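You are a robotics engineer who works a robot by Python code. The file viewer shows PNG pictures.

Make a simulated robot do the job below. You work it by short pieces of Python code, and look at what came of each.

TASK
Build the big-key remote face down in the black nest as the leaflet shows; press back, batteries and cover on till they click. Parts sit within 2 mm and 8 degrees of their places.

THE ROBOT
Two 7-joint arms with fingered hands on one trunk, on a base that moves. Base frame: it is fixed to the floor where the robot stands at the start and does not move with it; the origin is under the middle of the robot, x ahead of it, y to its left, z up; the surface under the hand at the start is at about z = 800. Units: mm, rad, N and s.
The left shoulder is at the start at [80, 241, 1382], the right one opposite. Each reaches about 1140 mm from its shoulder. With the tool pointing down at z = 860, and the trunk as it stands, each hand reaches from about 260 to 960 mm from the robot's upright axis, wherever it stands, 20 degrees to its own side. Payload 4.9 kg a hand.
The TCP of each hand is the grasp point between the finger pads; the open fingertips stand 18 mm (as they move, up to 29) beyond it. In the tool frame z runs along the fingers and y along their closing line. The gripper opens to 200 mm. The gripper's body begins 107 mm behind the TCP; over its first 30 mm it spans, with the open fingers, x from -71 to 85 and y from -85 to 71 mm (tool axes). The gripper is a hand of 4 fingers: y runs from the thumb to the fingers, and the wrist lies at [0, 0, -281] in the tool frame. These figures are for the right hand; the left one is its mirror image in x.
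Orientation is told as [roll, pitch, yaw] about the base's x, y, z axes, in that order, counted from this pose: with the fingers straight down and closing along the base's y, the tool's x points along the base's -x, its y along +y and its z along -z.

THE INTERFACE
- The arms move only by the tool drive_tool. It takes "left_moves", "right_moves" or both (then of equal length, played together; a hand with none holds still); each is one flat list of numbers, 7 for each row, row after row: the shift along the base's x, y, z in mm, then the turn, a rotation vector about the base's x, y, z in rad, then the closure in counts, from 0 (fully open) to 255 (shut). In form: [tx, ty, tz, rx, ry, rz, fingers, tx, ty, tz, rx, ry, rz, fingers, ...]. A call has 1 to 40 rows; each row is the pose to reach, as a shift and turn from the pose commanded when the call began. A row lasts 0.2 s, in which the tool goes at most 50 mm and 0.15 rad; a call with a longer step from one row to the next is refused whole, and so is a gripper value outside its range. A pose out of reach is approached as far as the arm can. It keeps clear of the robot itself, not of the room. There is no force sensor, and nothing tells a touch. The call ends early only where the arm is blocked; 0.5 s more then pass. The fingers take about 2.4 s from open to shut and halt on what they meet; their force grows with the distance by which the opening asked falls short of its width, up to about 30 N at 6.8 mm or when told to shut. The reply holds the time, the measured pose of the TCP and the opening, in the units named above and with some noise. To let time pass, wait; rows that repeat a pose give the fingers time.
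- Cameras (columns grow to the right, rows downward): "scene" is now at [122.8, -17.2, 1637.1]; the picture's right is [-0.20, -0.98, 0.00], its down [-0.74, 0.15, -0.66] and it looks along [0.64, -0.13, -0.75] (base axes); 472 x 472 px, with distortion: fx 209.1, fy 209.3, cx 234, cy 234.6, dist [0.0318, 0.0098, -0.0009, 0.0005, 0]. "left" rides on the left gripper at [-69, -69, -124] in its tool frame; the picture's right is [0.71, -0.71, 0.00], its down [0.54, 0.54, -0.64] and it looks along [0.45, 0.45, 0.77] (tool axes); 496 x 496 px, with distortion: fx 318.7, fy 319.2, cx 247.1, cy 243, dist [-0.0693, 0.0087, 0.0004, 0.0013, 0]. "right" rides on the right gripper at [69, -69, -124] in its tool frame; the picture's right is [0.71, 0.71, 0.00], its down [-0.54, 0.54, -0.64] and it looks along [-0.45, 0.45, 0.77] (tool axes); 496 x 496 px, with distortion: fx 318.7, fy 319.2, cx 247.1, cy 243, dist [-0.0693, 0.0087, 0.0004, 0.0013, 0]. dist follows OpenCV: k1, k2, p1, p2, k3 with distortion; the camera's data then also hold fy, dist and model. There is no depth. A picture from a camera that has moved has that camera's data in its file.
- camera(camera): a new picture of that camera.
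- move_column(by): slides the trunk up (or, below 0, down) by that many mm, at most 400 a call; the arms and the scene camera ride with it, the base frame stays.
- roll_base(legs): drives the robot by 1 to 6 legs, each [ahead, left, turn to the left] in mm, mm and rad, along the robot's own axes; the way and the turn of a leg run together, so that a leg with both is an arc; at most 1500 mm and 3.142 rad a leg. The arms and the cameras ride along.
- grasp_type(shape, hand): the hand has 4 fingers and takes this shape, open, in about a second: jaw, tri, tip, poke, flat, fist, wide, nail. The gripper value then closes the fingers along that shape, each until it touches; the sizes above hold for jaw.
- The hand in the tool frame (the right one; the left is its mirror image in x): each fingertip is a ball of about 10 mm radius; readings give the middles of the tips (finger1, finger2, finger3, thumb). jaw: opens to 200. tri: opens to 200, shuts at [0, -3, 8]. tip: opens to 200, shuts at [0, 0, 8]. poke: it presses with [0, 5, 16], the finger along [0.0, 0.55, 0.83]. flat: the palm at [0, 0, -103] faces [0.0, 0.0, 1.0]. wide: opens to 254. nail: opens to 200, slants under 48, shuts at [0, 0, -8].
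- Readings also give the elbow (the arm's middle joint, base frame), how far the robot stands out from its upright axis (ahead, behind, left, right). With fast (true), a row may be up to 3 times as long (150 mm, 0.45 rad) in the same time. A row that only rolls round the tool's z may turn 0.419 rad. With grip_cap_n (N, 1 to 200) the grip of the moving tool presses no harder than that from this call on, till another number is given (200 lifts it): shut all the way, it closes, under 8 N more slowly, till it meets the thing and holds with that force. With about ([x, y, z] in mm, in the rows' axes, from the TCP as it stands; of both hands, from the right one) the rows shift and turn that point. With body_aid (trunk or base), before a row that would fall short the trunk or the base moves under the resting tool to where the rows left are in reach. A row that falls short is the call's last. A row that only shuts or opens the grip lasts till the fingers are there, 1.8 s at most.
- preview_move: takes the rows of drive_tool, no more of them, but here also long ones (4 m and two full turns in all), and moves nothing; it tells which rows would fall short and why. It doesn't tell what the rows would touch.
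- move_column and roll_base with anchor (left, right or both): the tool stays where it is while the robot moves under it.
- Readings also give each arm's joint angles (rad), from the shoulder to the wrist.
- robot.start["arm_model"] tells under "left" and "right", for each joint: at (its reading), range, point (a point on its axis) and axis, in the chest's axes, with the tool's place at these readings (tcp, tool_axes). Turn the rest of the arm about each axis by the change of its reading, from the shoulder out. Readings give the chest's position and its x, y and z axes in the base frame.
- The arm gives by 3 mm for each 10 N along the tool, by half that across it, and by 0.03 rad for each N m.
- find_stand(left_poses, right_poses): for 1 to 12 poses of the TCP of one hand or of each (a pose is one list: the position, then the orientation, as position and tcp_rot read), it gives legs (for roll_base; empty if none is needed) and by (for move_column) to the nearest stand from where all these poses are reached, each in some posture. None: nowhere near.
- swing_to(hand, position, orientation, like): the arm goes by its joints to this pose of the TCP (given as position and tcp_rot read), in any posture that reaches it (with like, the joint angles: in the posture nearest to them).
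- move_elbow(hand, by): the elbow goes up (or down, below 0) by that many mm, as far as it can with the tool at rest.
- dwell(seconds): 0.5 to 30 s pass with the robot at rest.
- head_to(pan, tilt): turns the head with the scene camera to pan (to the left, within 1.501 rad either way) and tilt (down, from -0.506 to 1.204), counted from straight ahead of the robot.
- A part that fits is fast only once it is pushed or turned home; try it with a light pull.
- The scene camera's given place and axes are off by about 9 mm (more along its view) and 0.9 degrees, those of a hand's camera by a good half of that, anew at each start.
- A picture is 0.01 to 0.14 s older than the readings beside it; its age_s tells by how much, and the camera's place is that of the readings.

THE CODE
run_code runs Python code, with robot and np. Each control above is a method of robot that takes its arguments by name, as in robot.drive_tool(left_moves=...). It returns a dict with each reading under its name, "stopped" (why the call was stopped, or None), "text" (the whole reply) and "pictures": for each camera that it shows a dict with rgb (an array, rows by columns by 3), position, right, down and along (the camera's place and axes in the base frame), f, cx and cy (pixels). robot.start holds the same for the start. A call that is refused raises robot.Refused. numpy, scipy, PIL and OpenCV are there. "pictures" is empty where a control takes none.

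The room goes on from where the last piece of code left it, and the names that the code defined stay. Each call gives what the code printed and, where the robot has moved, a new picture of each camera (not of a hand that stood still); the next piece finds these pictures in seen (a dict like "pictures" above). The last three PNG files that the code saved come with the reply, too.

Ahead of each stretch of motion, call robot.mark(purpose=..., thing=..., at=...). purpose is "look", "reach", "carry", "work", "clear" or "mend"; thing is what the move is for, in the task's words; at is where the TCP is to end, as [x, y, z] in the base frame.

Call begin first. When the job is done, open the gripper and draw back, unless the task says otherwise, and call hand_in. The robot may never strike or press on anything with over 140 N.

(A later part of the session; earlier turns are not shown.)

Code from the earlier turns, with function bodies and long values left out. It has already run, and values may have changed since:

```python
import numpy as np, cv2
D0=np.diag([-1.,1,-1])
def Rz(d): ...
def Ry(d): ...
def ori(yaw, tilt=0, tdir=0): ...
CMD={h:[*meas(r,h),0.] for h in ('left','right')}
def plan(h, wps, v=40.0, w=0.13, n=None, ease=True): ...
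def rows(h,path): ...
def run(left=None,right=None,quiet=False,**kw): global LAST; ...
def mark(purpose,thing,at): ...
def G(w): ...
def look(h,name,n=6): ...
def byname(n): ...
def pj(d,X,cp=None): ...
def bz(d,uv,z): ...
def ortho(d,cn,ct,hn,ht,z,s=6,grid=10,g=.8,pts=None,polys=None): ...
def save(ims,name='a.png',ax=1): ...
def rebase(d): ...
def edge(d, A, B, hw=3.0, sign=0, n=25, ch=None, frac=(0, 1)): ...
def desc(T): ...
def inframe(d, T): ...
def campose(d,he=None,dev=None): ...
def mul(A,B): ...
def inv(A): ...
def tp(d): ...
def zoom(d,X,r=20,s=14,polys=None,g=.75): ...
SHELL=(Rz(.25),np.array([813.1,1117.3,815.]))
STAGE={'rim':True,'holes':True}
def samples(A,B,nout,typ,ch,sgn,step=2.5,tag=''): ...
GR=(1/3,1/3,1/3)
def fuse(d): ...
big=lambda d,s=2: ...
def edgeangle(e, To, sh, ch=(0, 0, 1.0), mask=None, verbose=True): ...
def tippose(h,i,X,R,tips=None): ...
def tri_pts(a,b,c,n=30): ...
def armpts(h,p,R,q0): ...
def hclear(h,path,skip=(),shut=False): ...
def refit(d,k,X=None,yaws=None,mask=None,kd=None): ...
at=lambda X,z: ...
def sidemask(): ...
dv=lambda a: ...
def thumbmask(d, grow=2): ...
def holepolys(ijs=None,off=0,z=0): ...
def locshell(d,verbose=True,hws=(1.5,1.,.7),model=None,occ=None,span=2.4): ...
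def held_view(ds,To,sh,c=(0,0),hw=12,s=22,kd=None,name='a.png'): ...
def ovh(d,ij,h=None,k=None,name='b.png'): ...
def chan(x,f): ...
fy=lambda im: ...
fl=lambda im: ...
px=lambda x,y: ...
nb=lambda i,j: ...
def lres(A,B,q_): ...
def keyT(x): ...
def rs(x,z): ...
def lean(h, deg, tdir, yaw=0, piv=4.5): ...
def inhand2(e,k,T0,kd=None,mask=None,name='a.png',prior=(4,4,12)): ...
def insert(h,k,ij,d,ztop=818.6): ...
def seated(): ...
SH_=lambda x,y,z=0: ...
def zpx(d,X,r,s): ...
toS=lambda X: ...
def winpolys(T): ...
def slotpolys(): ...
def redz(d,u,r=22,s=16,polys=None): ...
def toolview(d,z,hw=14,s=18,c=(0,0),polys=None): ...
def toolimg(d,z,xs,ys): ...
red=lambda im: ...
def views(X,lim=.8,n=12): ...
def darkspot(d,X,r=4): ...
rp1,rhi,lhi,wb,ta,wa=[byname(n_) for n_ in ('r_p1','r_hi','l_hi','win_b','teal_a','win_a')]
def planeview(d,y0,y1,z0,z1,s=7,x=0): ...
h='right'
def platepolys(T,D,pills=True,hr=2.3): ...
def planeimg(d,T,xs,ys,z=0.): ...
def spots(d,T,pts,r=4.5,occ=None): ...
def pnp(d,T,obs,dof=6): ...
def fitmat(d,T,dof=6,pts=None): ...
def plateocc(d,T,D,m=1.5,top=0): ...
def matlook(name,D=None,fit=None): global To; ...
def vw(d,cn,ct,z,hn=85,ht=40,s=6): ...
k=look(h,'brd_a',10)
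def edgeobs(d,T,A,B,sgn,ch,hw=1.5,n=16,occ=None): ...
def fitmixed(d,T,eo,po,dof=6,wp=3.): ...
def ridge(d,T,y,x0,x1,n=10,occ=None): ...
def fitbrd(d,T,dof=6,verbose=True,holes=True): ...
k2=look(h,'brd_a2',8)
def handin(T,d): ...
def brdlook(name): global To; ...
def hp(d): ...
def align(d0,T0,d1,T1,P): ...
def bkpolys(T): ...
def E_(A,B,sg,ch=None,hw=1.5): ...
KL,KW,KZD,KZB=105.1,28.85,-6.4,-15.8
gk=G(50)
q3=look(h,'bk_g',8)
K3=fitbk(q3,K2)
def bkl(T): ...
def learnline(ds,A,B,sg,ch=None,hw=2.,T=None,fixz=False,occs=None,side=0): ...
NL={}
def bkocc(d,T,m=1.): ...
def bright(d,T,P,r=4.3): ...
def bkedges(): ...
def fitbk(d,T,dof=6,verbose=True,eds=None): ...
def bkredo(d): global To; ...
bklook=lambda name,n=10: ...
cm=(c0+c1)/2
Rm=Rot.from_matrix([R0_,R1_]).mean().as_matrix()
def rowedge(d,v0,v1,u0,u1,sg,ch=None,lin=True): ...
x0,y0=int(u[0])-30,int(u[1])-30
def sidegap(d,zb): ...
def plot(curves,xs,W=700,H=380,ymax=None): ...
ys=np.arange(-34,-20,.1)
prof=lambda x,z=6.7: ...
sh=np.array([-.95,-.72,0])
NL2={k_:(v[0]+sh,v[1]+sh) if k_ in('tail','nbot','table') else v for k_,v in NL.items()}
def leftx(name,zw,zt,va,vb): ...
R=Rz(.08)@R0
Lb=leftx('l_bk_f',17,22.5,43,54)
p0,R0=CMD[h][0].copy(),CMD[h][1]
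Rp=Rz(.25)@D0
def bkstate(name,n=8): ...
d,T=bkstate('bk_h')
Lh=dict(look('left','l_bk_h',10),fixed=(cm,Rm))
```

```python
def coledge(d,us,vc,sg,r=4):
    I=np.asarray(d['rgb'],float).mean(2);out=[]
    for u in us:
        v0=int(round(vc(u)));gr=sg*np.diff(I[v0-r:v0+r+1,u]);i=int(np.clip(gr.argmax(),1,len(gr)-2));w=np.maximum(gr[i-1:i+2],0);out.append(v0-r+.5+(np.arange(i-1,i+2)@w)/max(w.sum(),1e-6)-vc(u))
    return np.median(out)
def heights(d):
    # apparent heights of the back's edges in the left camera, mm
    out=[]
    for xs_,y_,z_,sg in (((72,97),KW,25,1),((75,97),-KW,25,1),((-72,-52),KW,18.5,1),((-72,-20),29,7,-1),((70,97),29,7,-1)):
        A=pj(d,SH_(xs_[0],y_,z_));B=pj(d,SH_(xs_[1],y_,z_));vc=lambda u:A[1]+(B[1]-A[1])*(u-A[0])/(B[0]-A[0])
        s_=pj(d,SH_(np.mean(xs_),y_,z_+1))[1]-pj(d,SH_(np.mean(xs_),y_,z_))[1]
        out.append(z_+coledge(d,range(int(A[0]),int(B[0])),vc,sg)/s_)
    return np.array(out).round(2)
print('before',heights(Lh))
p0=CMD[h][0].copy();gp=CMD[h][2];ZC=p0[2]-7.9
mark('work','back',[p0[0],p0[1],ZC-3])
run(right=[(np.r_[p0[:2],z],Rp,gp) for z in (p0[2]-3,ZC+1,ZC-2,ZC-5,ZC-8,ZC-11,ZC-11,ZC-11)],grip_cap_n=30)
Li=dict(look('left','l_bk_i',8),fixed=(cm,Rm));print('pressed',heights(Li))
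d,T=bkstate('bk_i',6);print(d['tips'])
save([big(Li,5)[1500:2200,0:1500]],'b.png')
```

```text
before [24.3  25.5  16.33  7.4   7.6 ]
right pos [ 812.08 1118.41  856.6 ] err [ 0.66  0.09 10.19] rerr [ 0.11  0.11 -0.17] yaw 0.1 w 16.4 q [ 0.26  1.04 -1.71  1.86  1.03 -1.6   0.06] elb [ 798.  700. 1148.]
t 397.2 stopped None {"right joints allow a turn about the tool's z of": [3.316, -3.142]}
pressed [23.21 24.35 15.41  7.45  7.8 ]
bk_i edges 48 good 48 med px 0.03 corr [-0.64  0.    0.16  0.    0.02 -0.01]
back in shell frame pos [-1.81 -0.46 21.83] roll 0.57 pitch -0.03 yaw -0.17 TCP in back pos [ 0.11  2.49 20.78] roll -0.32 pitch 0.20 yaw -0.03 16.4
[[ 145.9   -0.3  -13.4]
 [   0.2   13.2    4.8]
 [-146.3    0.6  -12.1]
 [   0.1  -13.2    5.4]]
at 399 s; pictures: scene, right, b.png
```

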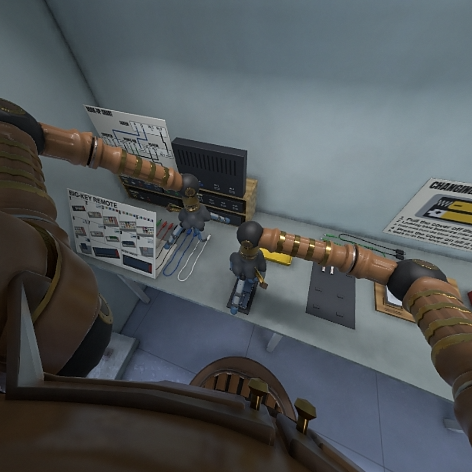

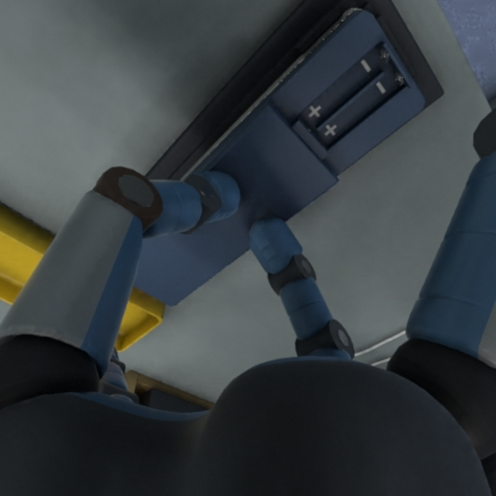

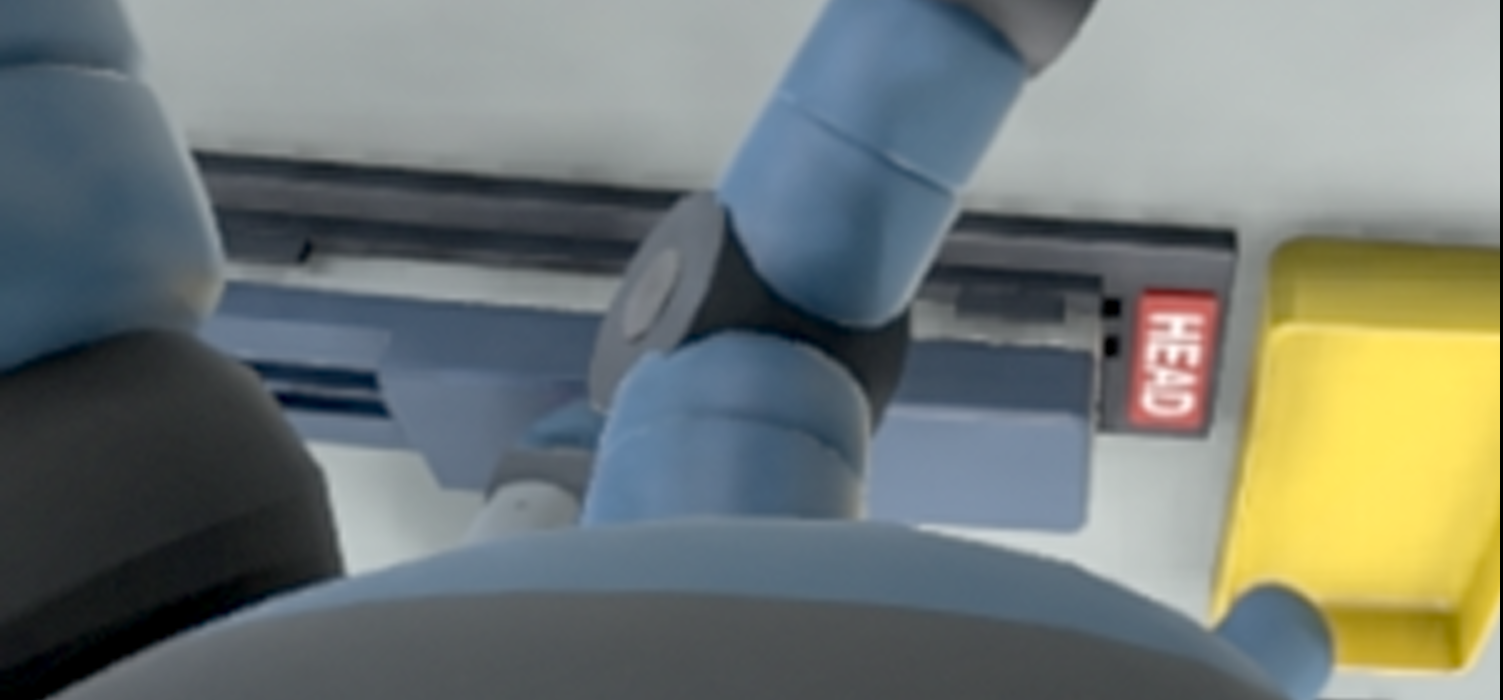

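```python
mark('clear','back',p0)
run(right=[(np.r_[p0[:2],z],Rp,gp) for z in (ZC-7,ZC-1,ZC+4,p0[2])],grip_cap_n=30)
Lj=dict(look('left','l_bk_j',10),fixed=(cm,Rm));print('before  ',heights(Lh));print('released',heights(Lj))
d,T=bkstate('bk_j',10);print(d['tips'])
save([zoom(x,SH_(90,29,12),25,14) for x in (Lh,Lj)],'a.png')
save([zoom(x,SH_(-50,29,12),25,14) for x in (Lh,Lj)],'b.png')
save([plot(prof(byname('bk_h')),ys),plot(prof(d),ys)],'c.png')
```

```text
right pos [ 811.92 1117.5   865.9 ] err [ 0.51 -0.82  0.59] rerr [ 0.11  0.23 -0.17] yaw 0.1 w 15.0 q [ 0.26  1.05 -1.69  1.88  1.03 -1.62  0.07] elb [ 800.  700. 1150.]
t 400.4 stopped None {"right joints allow a turn about the tool's z of": [3.316, -3.142]}
before   [24.3  25.5  16.33  7.4   7.6 ]
released [22.81 23.98 14.88  6.76  7.33]
bk_j edges 62 good 62 med px 0.08 corr [-1.64 -0.12 -0.67  0.05  0.03 -0.01]
back in shell frame pos [-1.87  0.04 21.86] roll 0.43 pitch -0.16 yaw -0.30 TCP in back pos [-0.78  0.63 26.94] roll -0.27 pitch 0.43 yaw 0.15 15.0
[[ 145.9   -0.3  -13.4]
 [   0.8   32.2   13.9]
 [-146.3    0.6  -12.1]
 [   0.5  -20.1    9.6]]
at 401 s; pictures: scene, right, a.png, b.png, c.png
```

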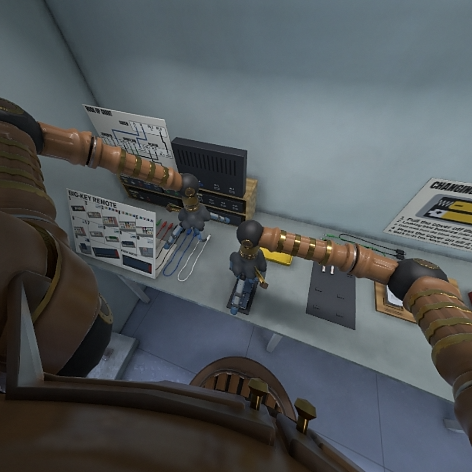

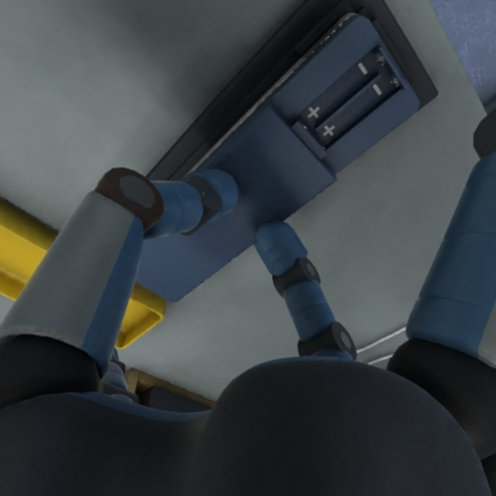

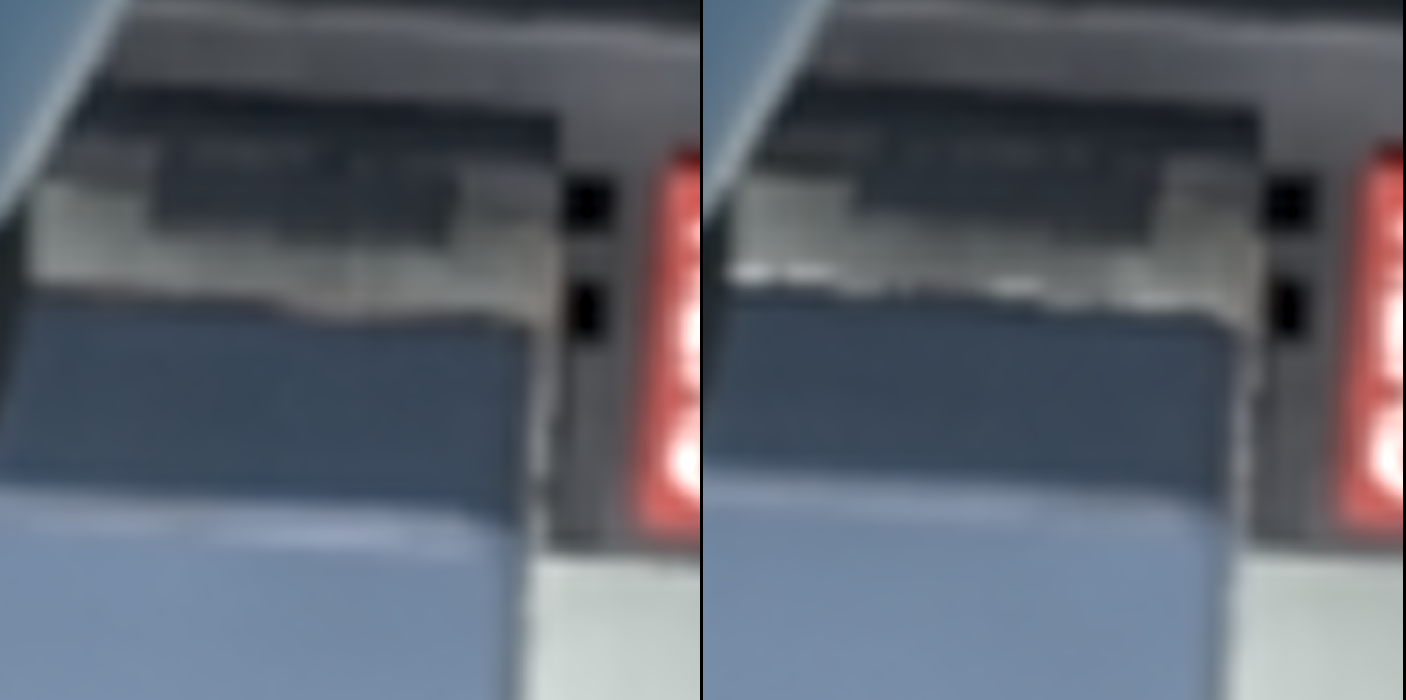

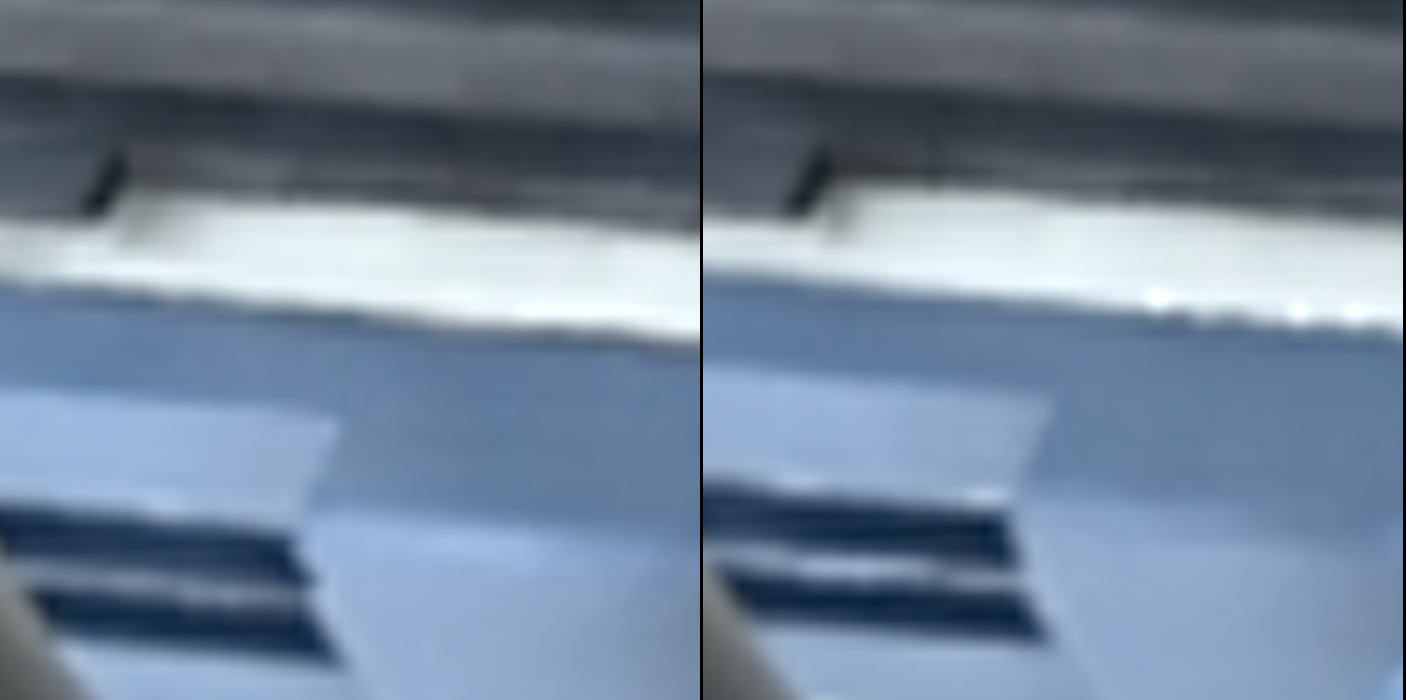

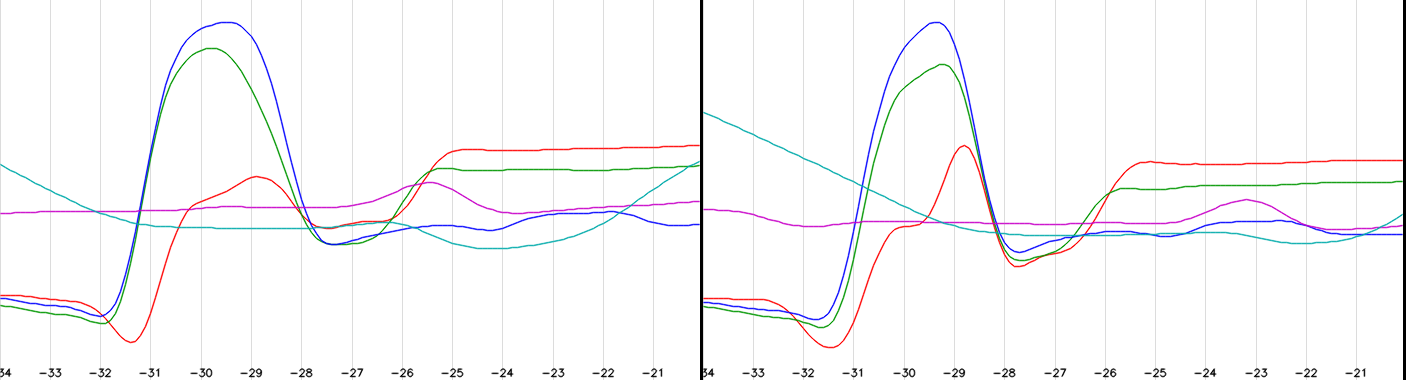

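```python
TBK=(SHELL[0],SH_(-1.5,0,22.6))
save([zoom(q3,K3[1]+K3[0]@[-77,0,-8],75,7,g=.6)],'a.png')
save([ortho(inframe(q3,K3),-77,0,32,22,z,13,5,g=.6) for z in (-2,-6.4,-11.3)],'b.png')
vv=views([998,787,808],.9,14)
save([zoom(wb,[998,803,808],60,7,g=.7),zoom(k2,[998,803,808],50,8,g=.7)],'c.png')
```

```text
[('win_a', 227, [-73.0, -140.0, 162.0]), ('win_b', 238, [-74.0, -140.0, 177.0]), ('yel_b', 242, [111.0, -136.0, 167.0]), ('yel_a', 242, [110.0, -138.0, 166.0]), ('r_wait', 243, [110.0, -139.0, 166.0]), ('brd_a2', 244, [-179.0, -86.0, 143.0]), ('brd_g', 246, [-182.0, -85.0, 142.0]), ('brd_a', 256, [-176.0, -82.0, 166.0]), ('brd_b', 270, [-183.0, -97.0, 173.0]), ('r_p1', 435, [-24.0, -125.0, 416.0]), ('r_p2', 560, [-23.0, -125.0, 546.0]), ('r_hi', 561, [-23.0, -123.0, 546.0]), ('l_hi', 784, [-124.0, 639.0, 437.0]), ('r_start', 815, [-290.0, -638.0, 416.0])]
at 401 s; pictures: a.png, b.png, c.png
```

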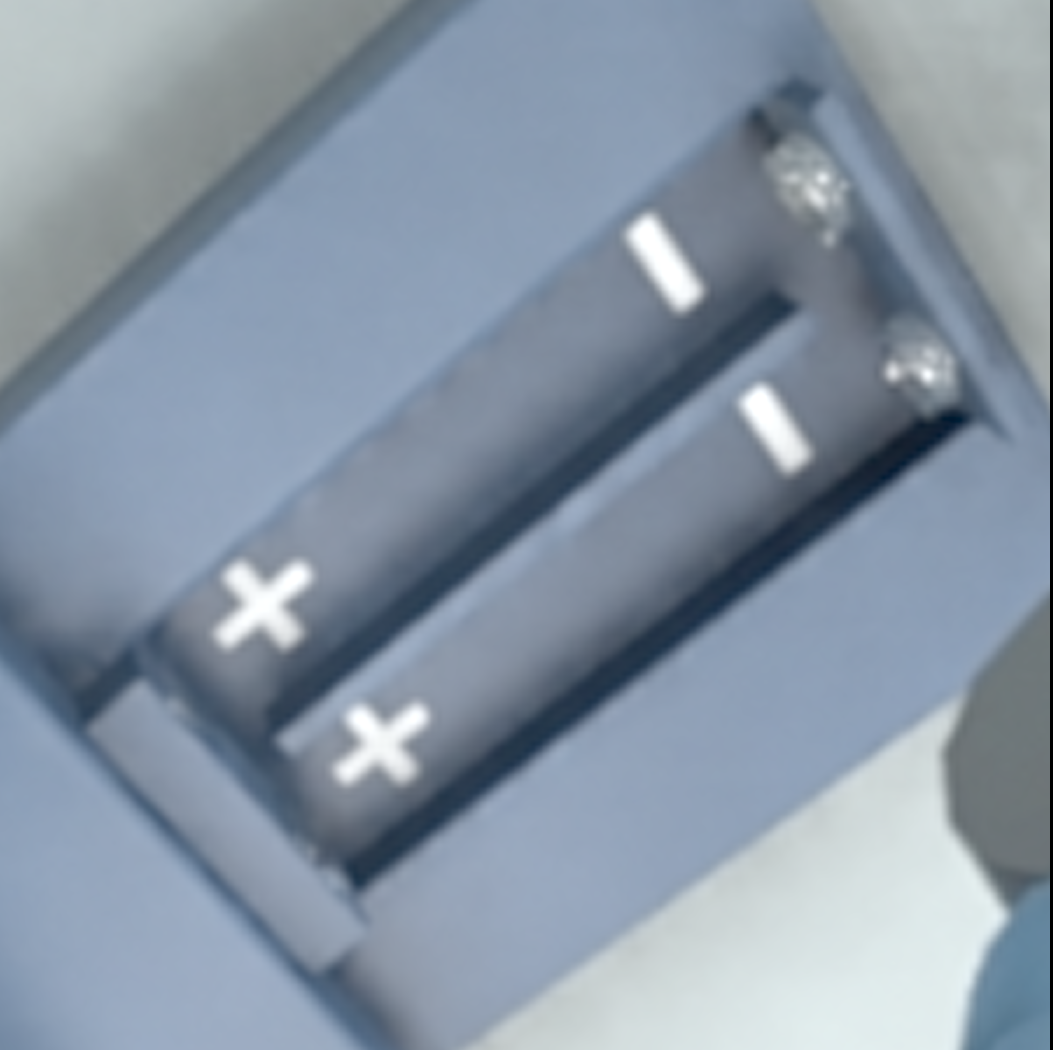

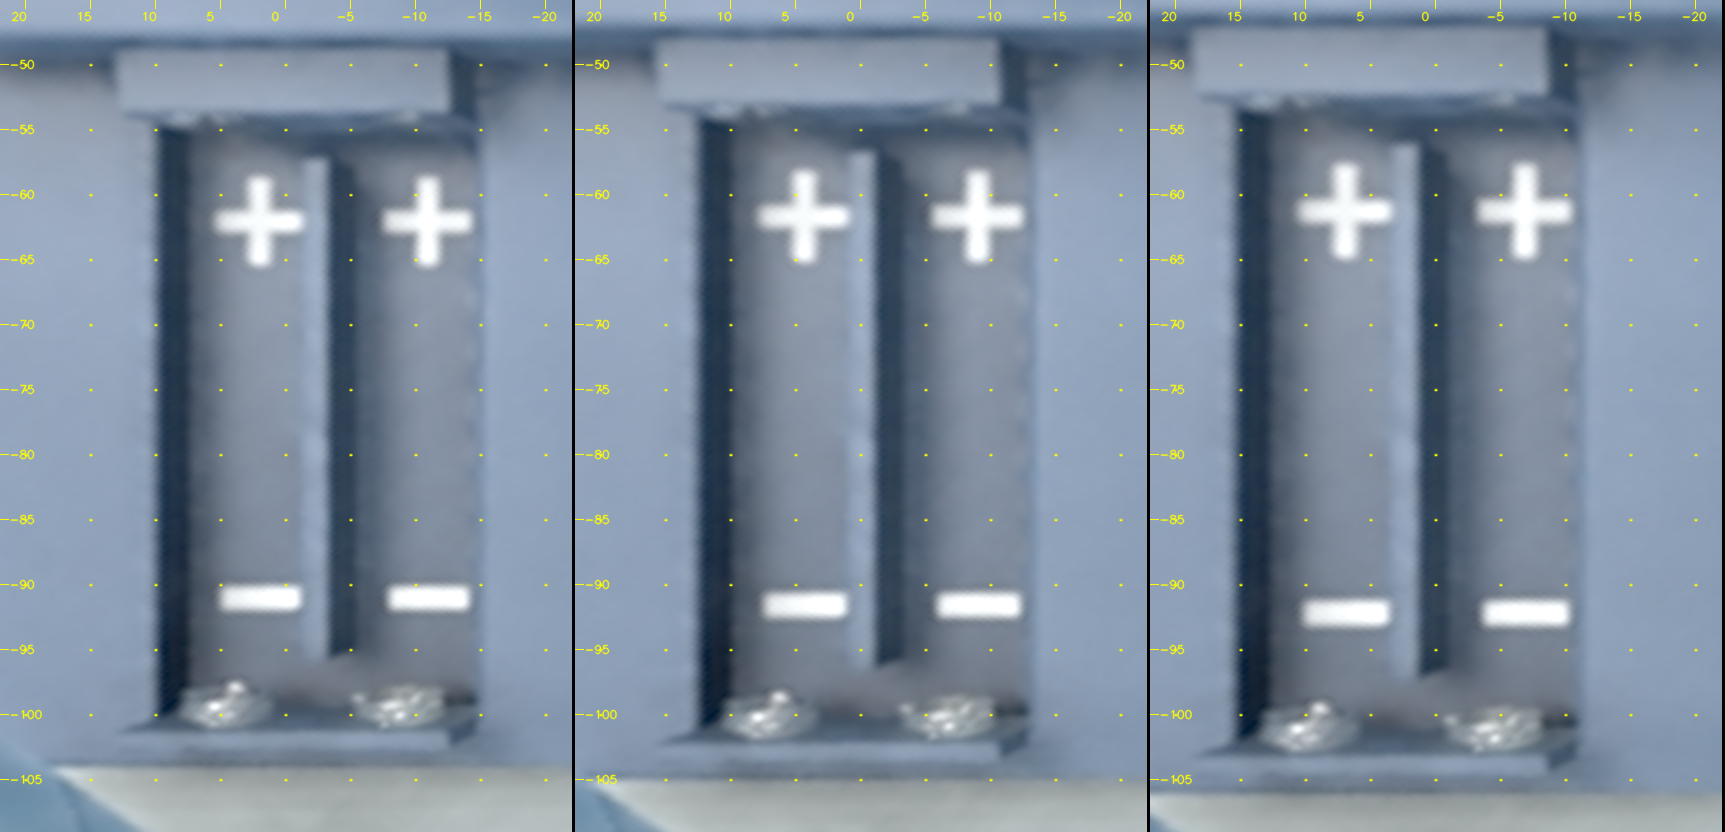

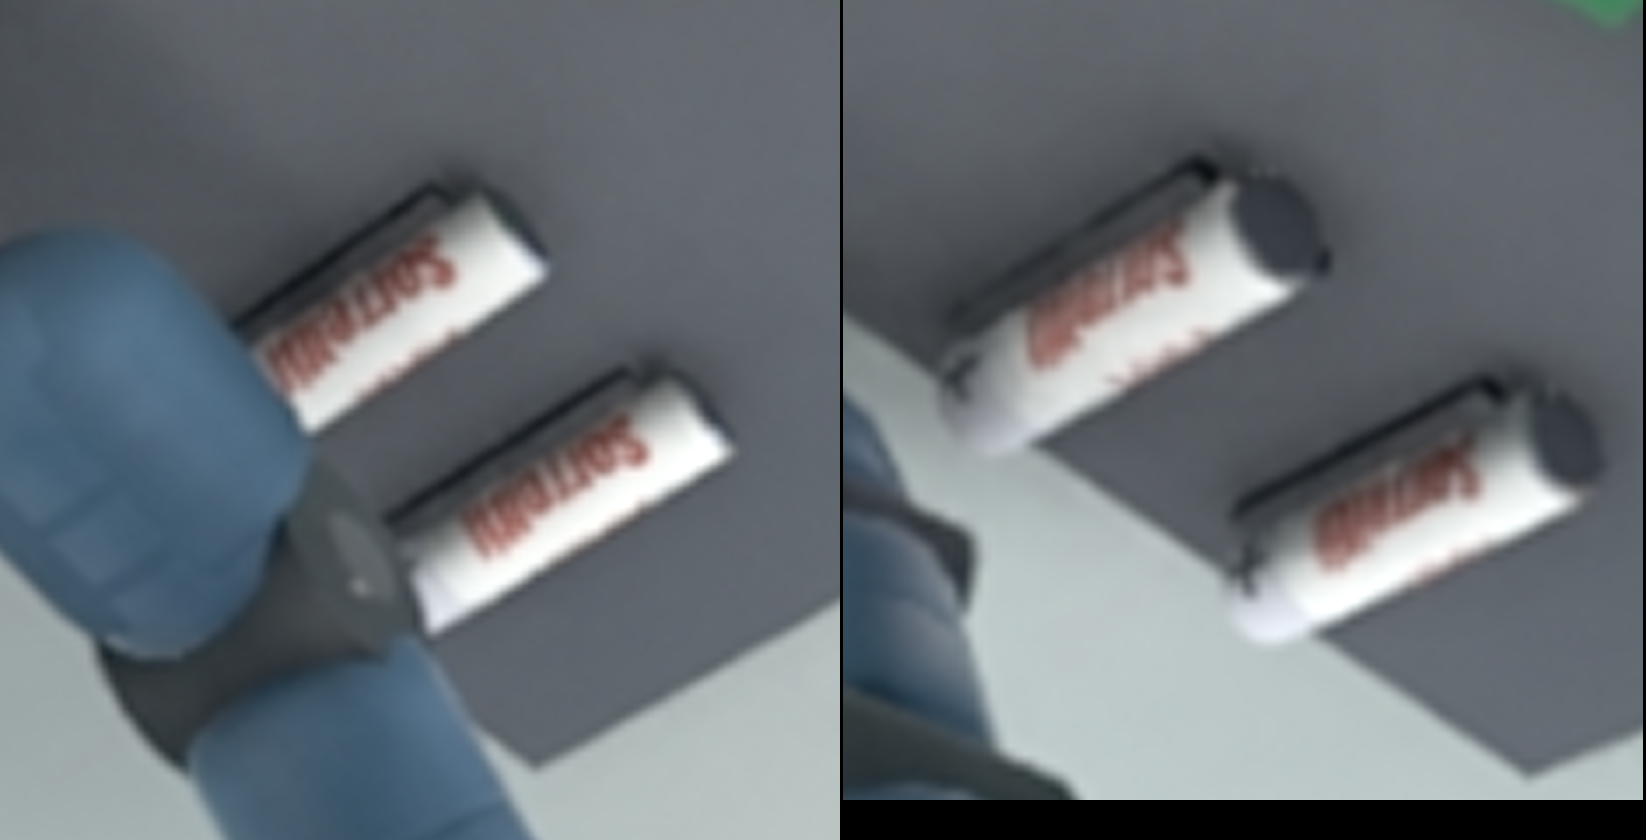

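```python
BT1=np.array([997.5,786.7,808.]);BT2=np.array([997.5,821.7,808.])
mark('reach','first battery',BT1+[0,0,4.5])
LAST=robot.grasp_type(shape='nail',hand='right');CMD[h][2]=0.;print(LAST['right_gripper_width'],LAST['stopped'])
Rg=ori(90)
path=plan(h,[([830,1080,884],ori(12),G(170)),([965,830,876],ori(78),G(70)),(BT1+[0,0,44],Rg,G(48)),(BT1+[0,0,27],Rg,G(45))],v=36,w=.125)
print(len(path),hclear(h,path))
pv=robot.preview_move(right_moves=rows(h,path));print(pv['text'][:300])
run(right=path,grip_cap_n=10)
u1=look(h,'bat1_a',10);fuse(u1);print(desc(tp(u1)),u1['w'])
def batlines(d,C,yaw=0,L=22.25,r=5.25,pitch=0):
    Rb=Rz(yaw)@Ry(pitch);c_=Rb.T@(campose(d)[0]-C);a0=np.arctan2(c_[2],c_[1]);da=np.arccos(r/np.hypot(c_[1],c_[2]));an=np.linspace(0,2*np.pi,25)
    Ls=[np.array([[-L,r*np.cos(a_),r*np.sin(a_)],[L-1,r*np.cos(a_),r*np.sin(a_)]]) for a_ in (a0-da,a0+da)]+[np.c_[np.full(25,x),r*np.cos(an),r*np.sin(an)] for x in (-L,L-1)]
    return [l@Rb.T+C for l in Ls]
save([zoom(u1,BT1+[0,15,0],75,7,batlines(u1,BT1)+batlines(u1,BT2))],'a.png')
save([ortho(u1,990,900,70,100,822,5,10)],'b.png')
```

```text
187.1 None
15 {'tray': (25.3, 14), 'posts': (49.8, 3), 'remotes': (27.2, 14)}
every row is in reach
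right fingertips at the last pose, as now bent (base frame): [[1176.0, -149.0, 849.0], [1186.0, 32.0, 827.0], [1363.0, 75.0, 848.0], [1355.0, -109.0, 827.0]]
right pos [997.82 784.64 837.  ] err [ 0.32 -2.06  2.  ] rerr [-0.46  0.23  0.15] yaw 90.1 w 52.5 q [ 0.78  1.35 -1.94  1.69  1.28 -1.25 -2.14] elb [ 751.  484. 1263.]
t 405.2 stopped None {"right joints allow a turn about the tool's z of": [5.76, -0.873]}
pos [998.04 784.78 835.73] roll 179.81 pitch -0.50 yaw -89.88 52.5
at 405 s; pictures: scene, right, a.png, b.png
```

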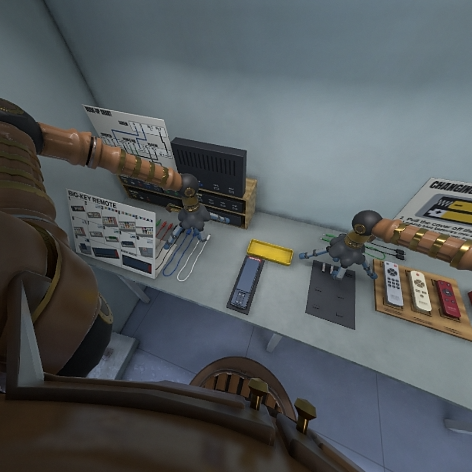

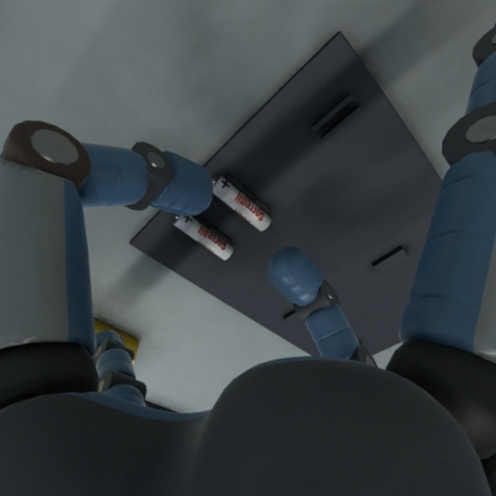

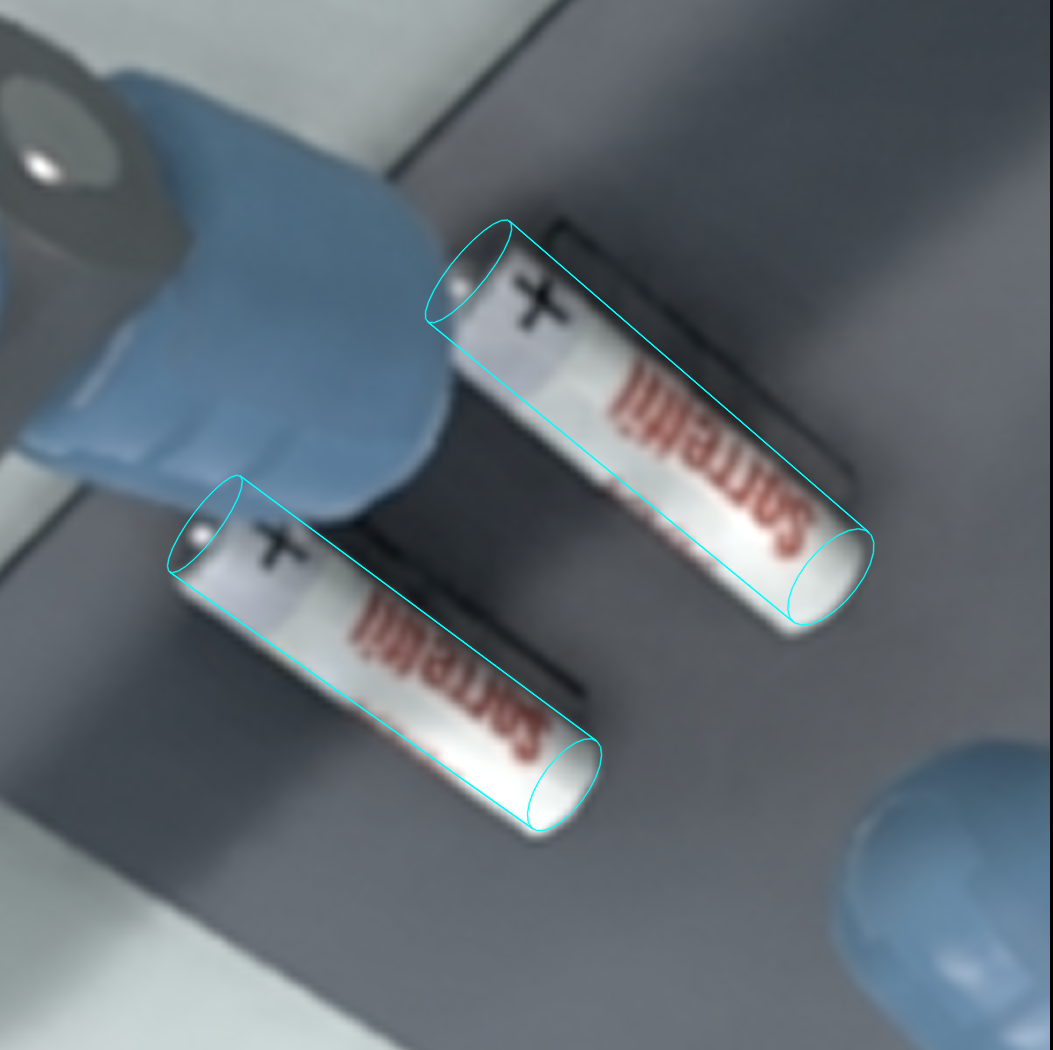

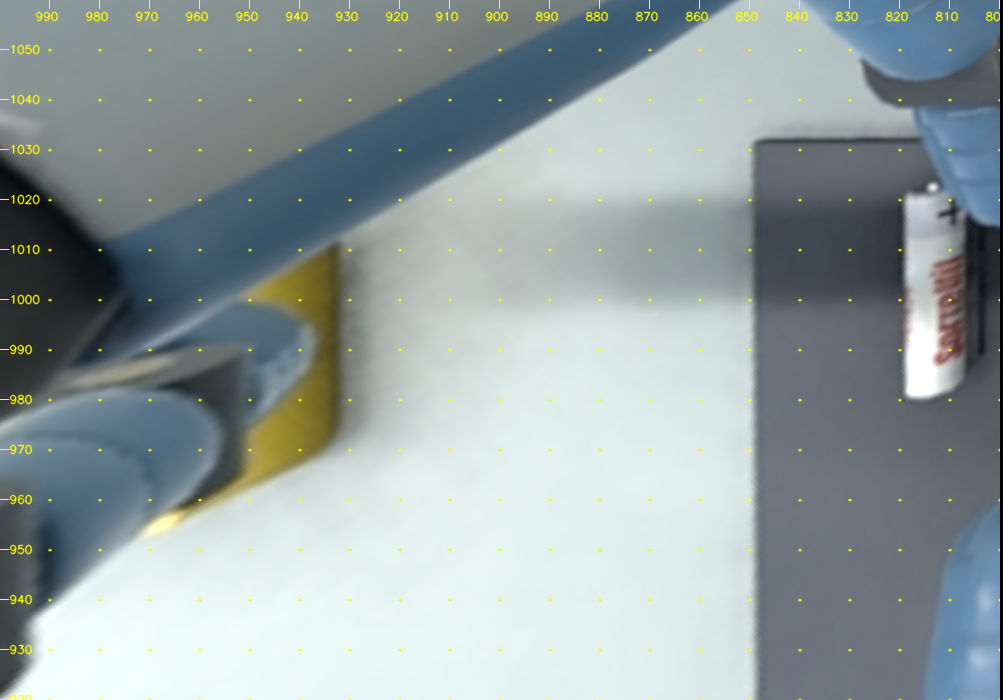

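```python
def silh(d,C,yaw=0,pitch=0,xs_=(-18,10),r=5.25,which=(0,1),hw=2.):
    # returns offsets (mm, outward) of the two silhouette edges along the battery
    Rb=Rz(yaw)@Ry(pitch);c_=Rb.T@(campose(d)[0]-C);v=c_[1:]/np.linalg.norm(c_[1:]);w_=np.array([v[1],-v[0]])  # w_: across, seen from the camera
    T=(Rb@np.array([[1,0,0],[0,w_[0],v[0]],[0,w_[1],v[1]]]),C);di=inframe(d,T);out=[]
    for s in (1,-1):
        P=edge(di,[xs_[0],s*r,0],[xs_[1],s*r,0],hw,-s,12,(1,0,0));out.append(P)
    return T,out
for x in (u1,wb,wa,k2,k,rp1,rhi,byname('yel_a'),byname('r_wait')):
    o=[]
    for C in (BT1,BT2):
        T_,P=silh(x,C,xs_=(-19,-4));o+=[np.median(P[0][:,1]),np.median(P[1][:,1])]
    c_=campose(x)[0]-BT1;print(x['name'],'slope %.2f'%(c_[1]/c_[2]),np.round(o,2))
ub=ortho(u1,997.5,804,32,30,813.2,14,5);save([ub,ortho(u1,997.5,804,32,30,808,14,5)],'a.png')
```

```text
bat1_a slope -0.45 [ 6.32 -4.3   5.7  -4.9 ]
win_b slope -0.79 [ 5.6  -4.6   5.52 -7.24]
win_a slope -0.87 [ 5.72 -4.94  5.62 -7.01]
brd_a2 slope -0.60 [ 6.29 -4.19  6.45 -6.56]
brd_a slope -0.49 [ 5.68 -4.62  5.56 -3.31]
r_p1 slope -0.30 [ 5.66 -4.24  5.48 -4.61]
r_hi slope -0.23 [ 5.5  -3.14  5.54 -3.16]
yel_a slope -0.83 [ 5.71 -4.53  4.73 -4.71]
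r_wait slope -0.84 [ 5.99 -4.46  5.56 -5.29]
at 405 s; pictures: a.png
```

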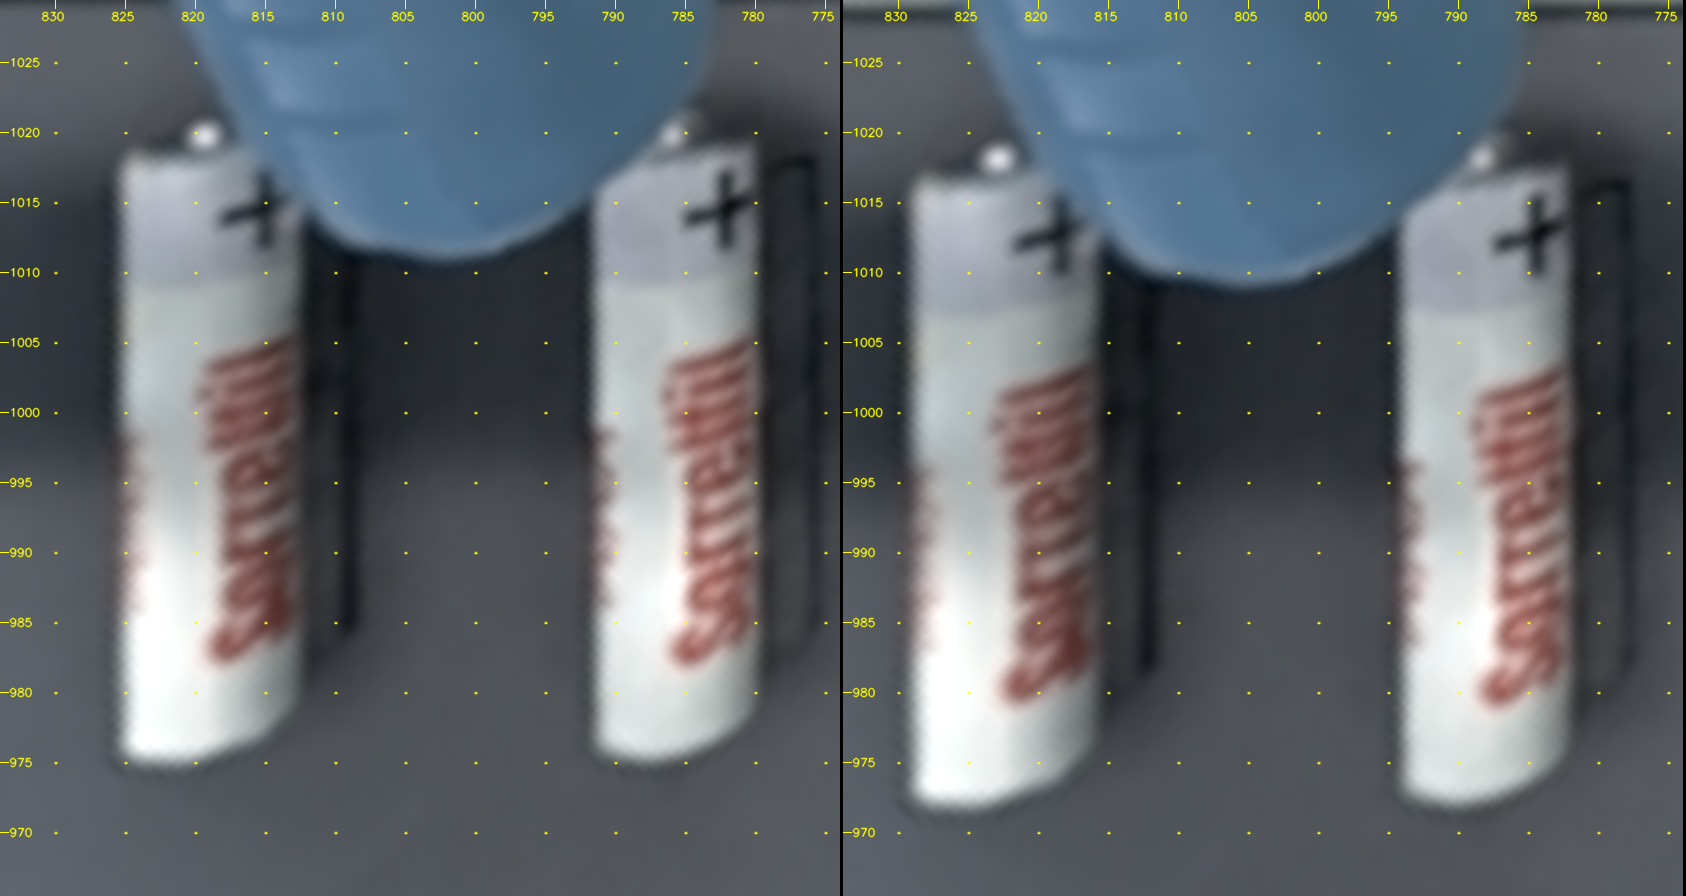

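```python
rebase(u1)
BT1=np.array([996.8,787.7,808.])
Pg=BT1+[0,-.3,3.7]
path=plan(h,[(Pg+[0,0,12],Rg,G(42)),(Pg,Rg,G(42))],v=6.5)
run(right=path,grip_cap_n=10)
u2=look(h,'bat1_a2',8);fuse(u2);print(desc(tp(u2)),u2['w'],u2['tips'])
def batlines(d,C,yaw=0,L=21.5,r=5.25,pitch=0):
    Rb=Rz(yaw)@Ry(pitch);c_=Rb.T@(campose(d)[0]-C);a0=np.arctan2(c_[2],c_[1]);da=np.arccos(r/np.hypot(c_[1],c_[2]));an=np.linspace(0,2*np.pi,25)
    Ls=[np.array([[-L,r*np.cos(a_),r*np.sin(a_)],[L,r*np.cos(a_),r*np.sin(a_)]]) for a_ in (a0-da,a0+da)]+[np.c_[np.full(25,x),r*np.cos(an),r*np.sin(an)] for x in (-L,L)]
    return [l@Rb.T+C for l in Ls]
for x in (u1,u2):
    o=[]
    for C in (BT1,BT1+[0,34.6,0]):
        T_,P=silh(x,C,xs_=(-19,-4));o+=[np.median(P[0][:,1]),np.median(P[1][:,1])]
    print(np.round(o,2))
save([zoom(u2,BT1+[0,15,0],75,7,batlines(u2,BT1)+batlines(u2,BT1+[0,34.6,0]))],'a.png')
```

```text
rebase right [998.04 784.78 835.73] shift [ 0.54 -1.92  0.73] [-0.51  0.19  0.12]
right pos [997.02 786.06 811.9 ] err [ 0.22 -1.34  0.2 ] rerr [ 0.06 -0.06  0.09] yaw 90.1 w 41.2 q [ 0.78  1.32 -1.97  1.66  1.26 -1.21 -2.15] elb [ 753.  488. 1250.]
t 406.9 stopped None {"right joints allow a turn about the tool's z of": [5.76, -0.873]}
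pos [997.13 786.88 810.49] roll -179.97 pitch 0.08 yaw -89.91 41.2 [[ 145.8    0.7  -12.5]
 [   0.5   31.3   -7.6]
 [-146.4    0.1  -12.3]
 [  -0.3  -30.4   -8.4]]
[ 5.43 -5.22  5.2  -4.34]
[ 4.58 -6.02  4.35 -4.  ]
at 407 s; pictures: scene, right, a.png
```

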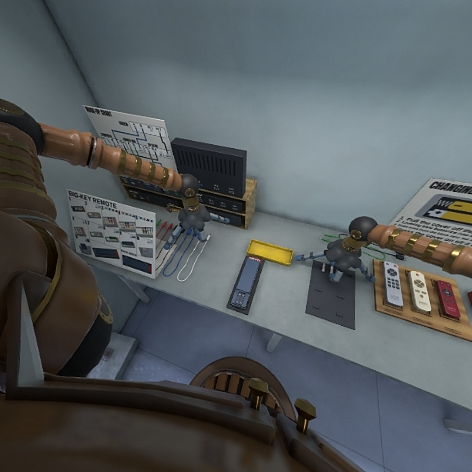

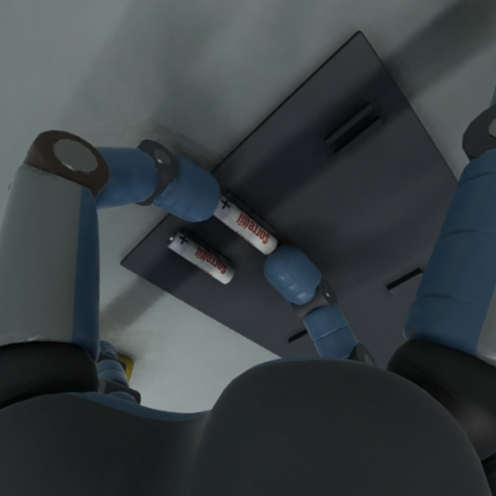

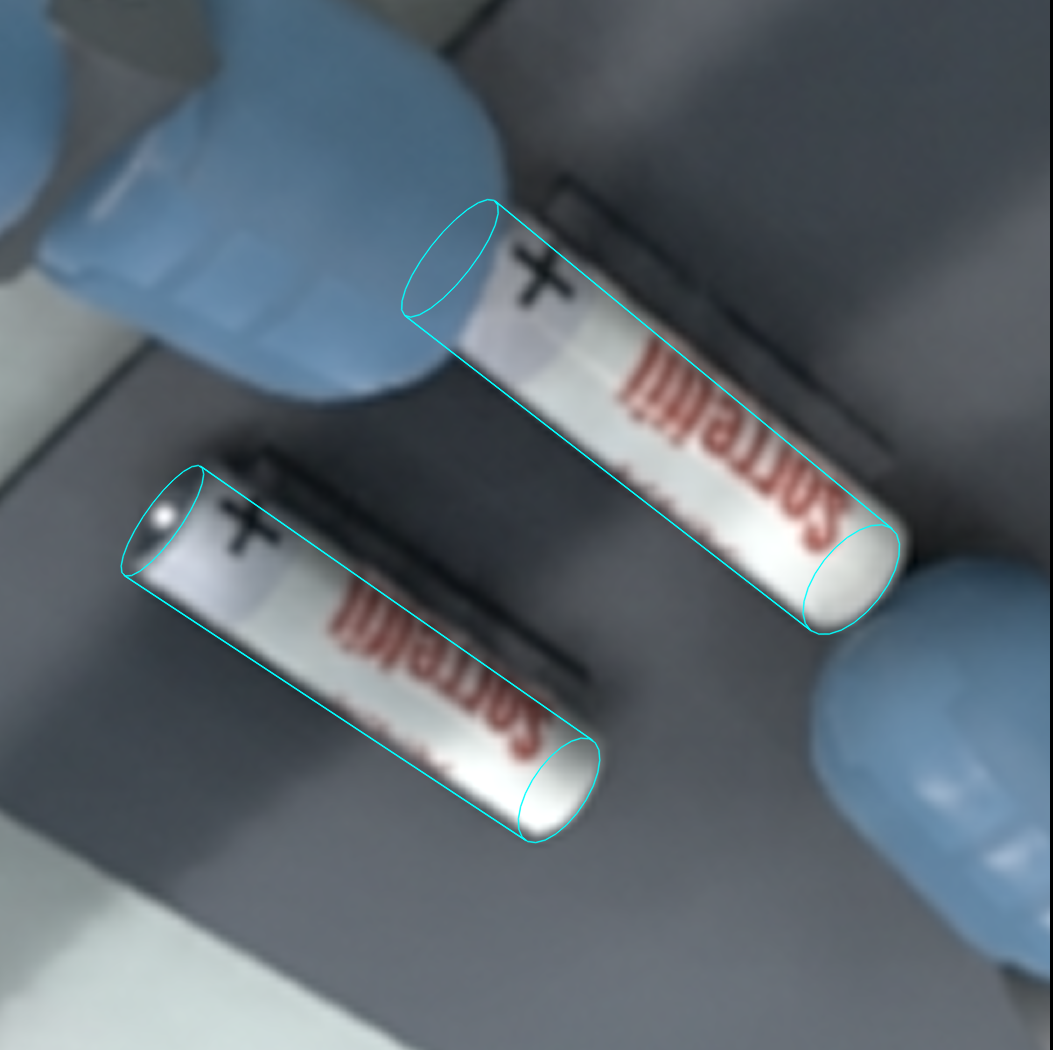

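```python
p0,R0=CMD[h][0].copy(),CMD[h][1];gb=G(28);p=p0+[0,0,.7]
run(right=[(p,R0,gb)]*3,grip_cap_n=3)
u3=look(h,'bat1_g',6);fuse(u3);print(u3['w'],u3['tips'])
if 33<u3['w']<43:
    mark('carry','first battery',SH_(-78,6.9,24))
    run(right=[(p+[0,0,dz],R0,gb) for dz in (2,8,16,24,32,38)],grip_cap_n=3)
    u4=look(h,'bat1_b',8);fuse(u4);print(u4['w'],u4['tips'])
    Cb=tp(u4)[1]+[0,0,-5.25]
    save([zoom(u4,Cb,50,7,batlines(u4,Cb)),zoom(u3,tp(u3)[1]+[0,0,-5.25],50,7,batlines(u3,tp(u3)[1]+[0,0,-5.25]))],'a.png')
```

```text
right pos [996.2  788.76 810.5 ] err [-0.6   1.36 -1.9 ] rerr [ 0.06 -0.06  0.09] yaw 90.1 w 37.1 q [ 0.78  1.32 -1.97  1.67  1.26 -1.21 -2.15] elb [ 749.  485. 1251.]
t 408.2 stopped None {"right joints allow a turn about the tool's z of": [5.76, -0.873]}
37.1 [[ 135.9   -0.4   -4.3]
 [   0.7   28.4   -8.6]
 [-132.8   -0.4   -3.7]
 [  -0.1  -27.9   -7.4]]
right pos [996.7  788.01 850.2 ] err [-0.1   0.61 -0.2 ] rerr [ 0.06 -0.17  0.09] yaw 90.1 w 37.3 q [ 0.8   1.36 -1.93  1.72  1.29 -1.25 -2.13] elb [ 748.  477. 1268.]
t 409.8 stopped None {"right joints allow a turn about the tool's z of": [5.76, -0.873]}
37.3 [[ 131.1   -0.8   -2.4]
 [   0.7   28.4   -8.6]
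 [-131.6   -0.3   -3.1]
 [  -0.1  -27.9   -7.4]]
at 410 s; pictures: scene, right, a.png
```

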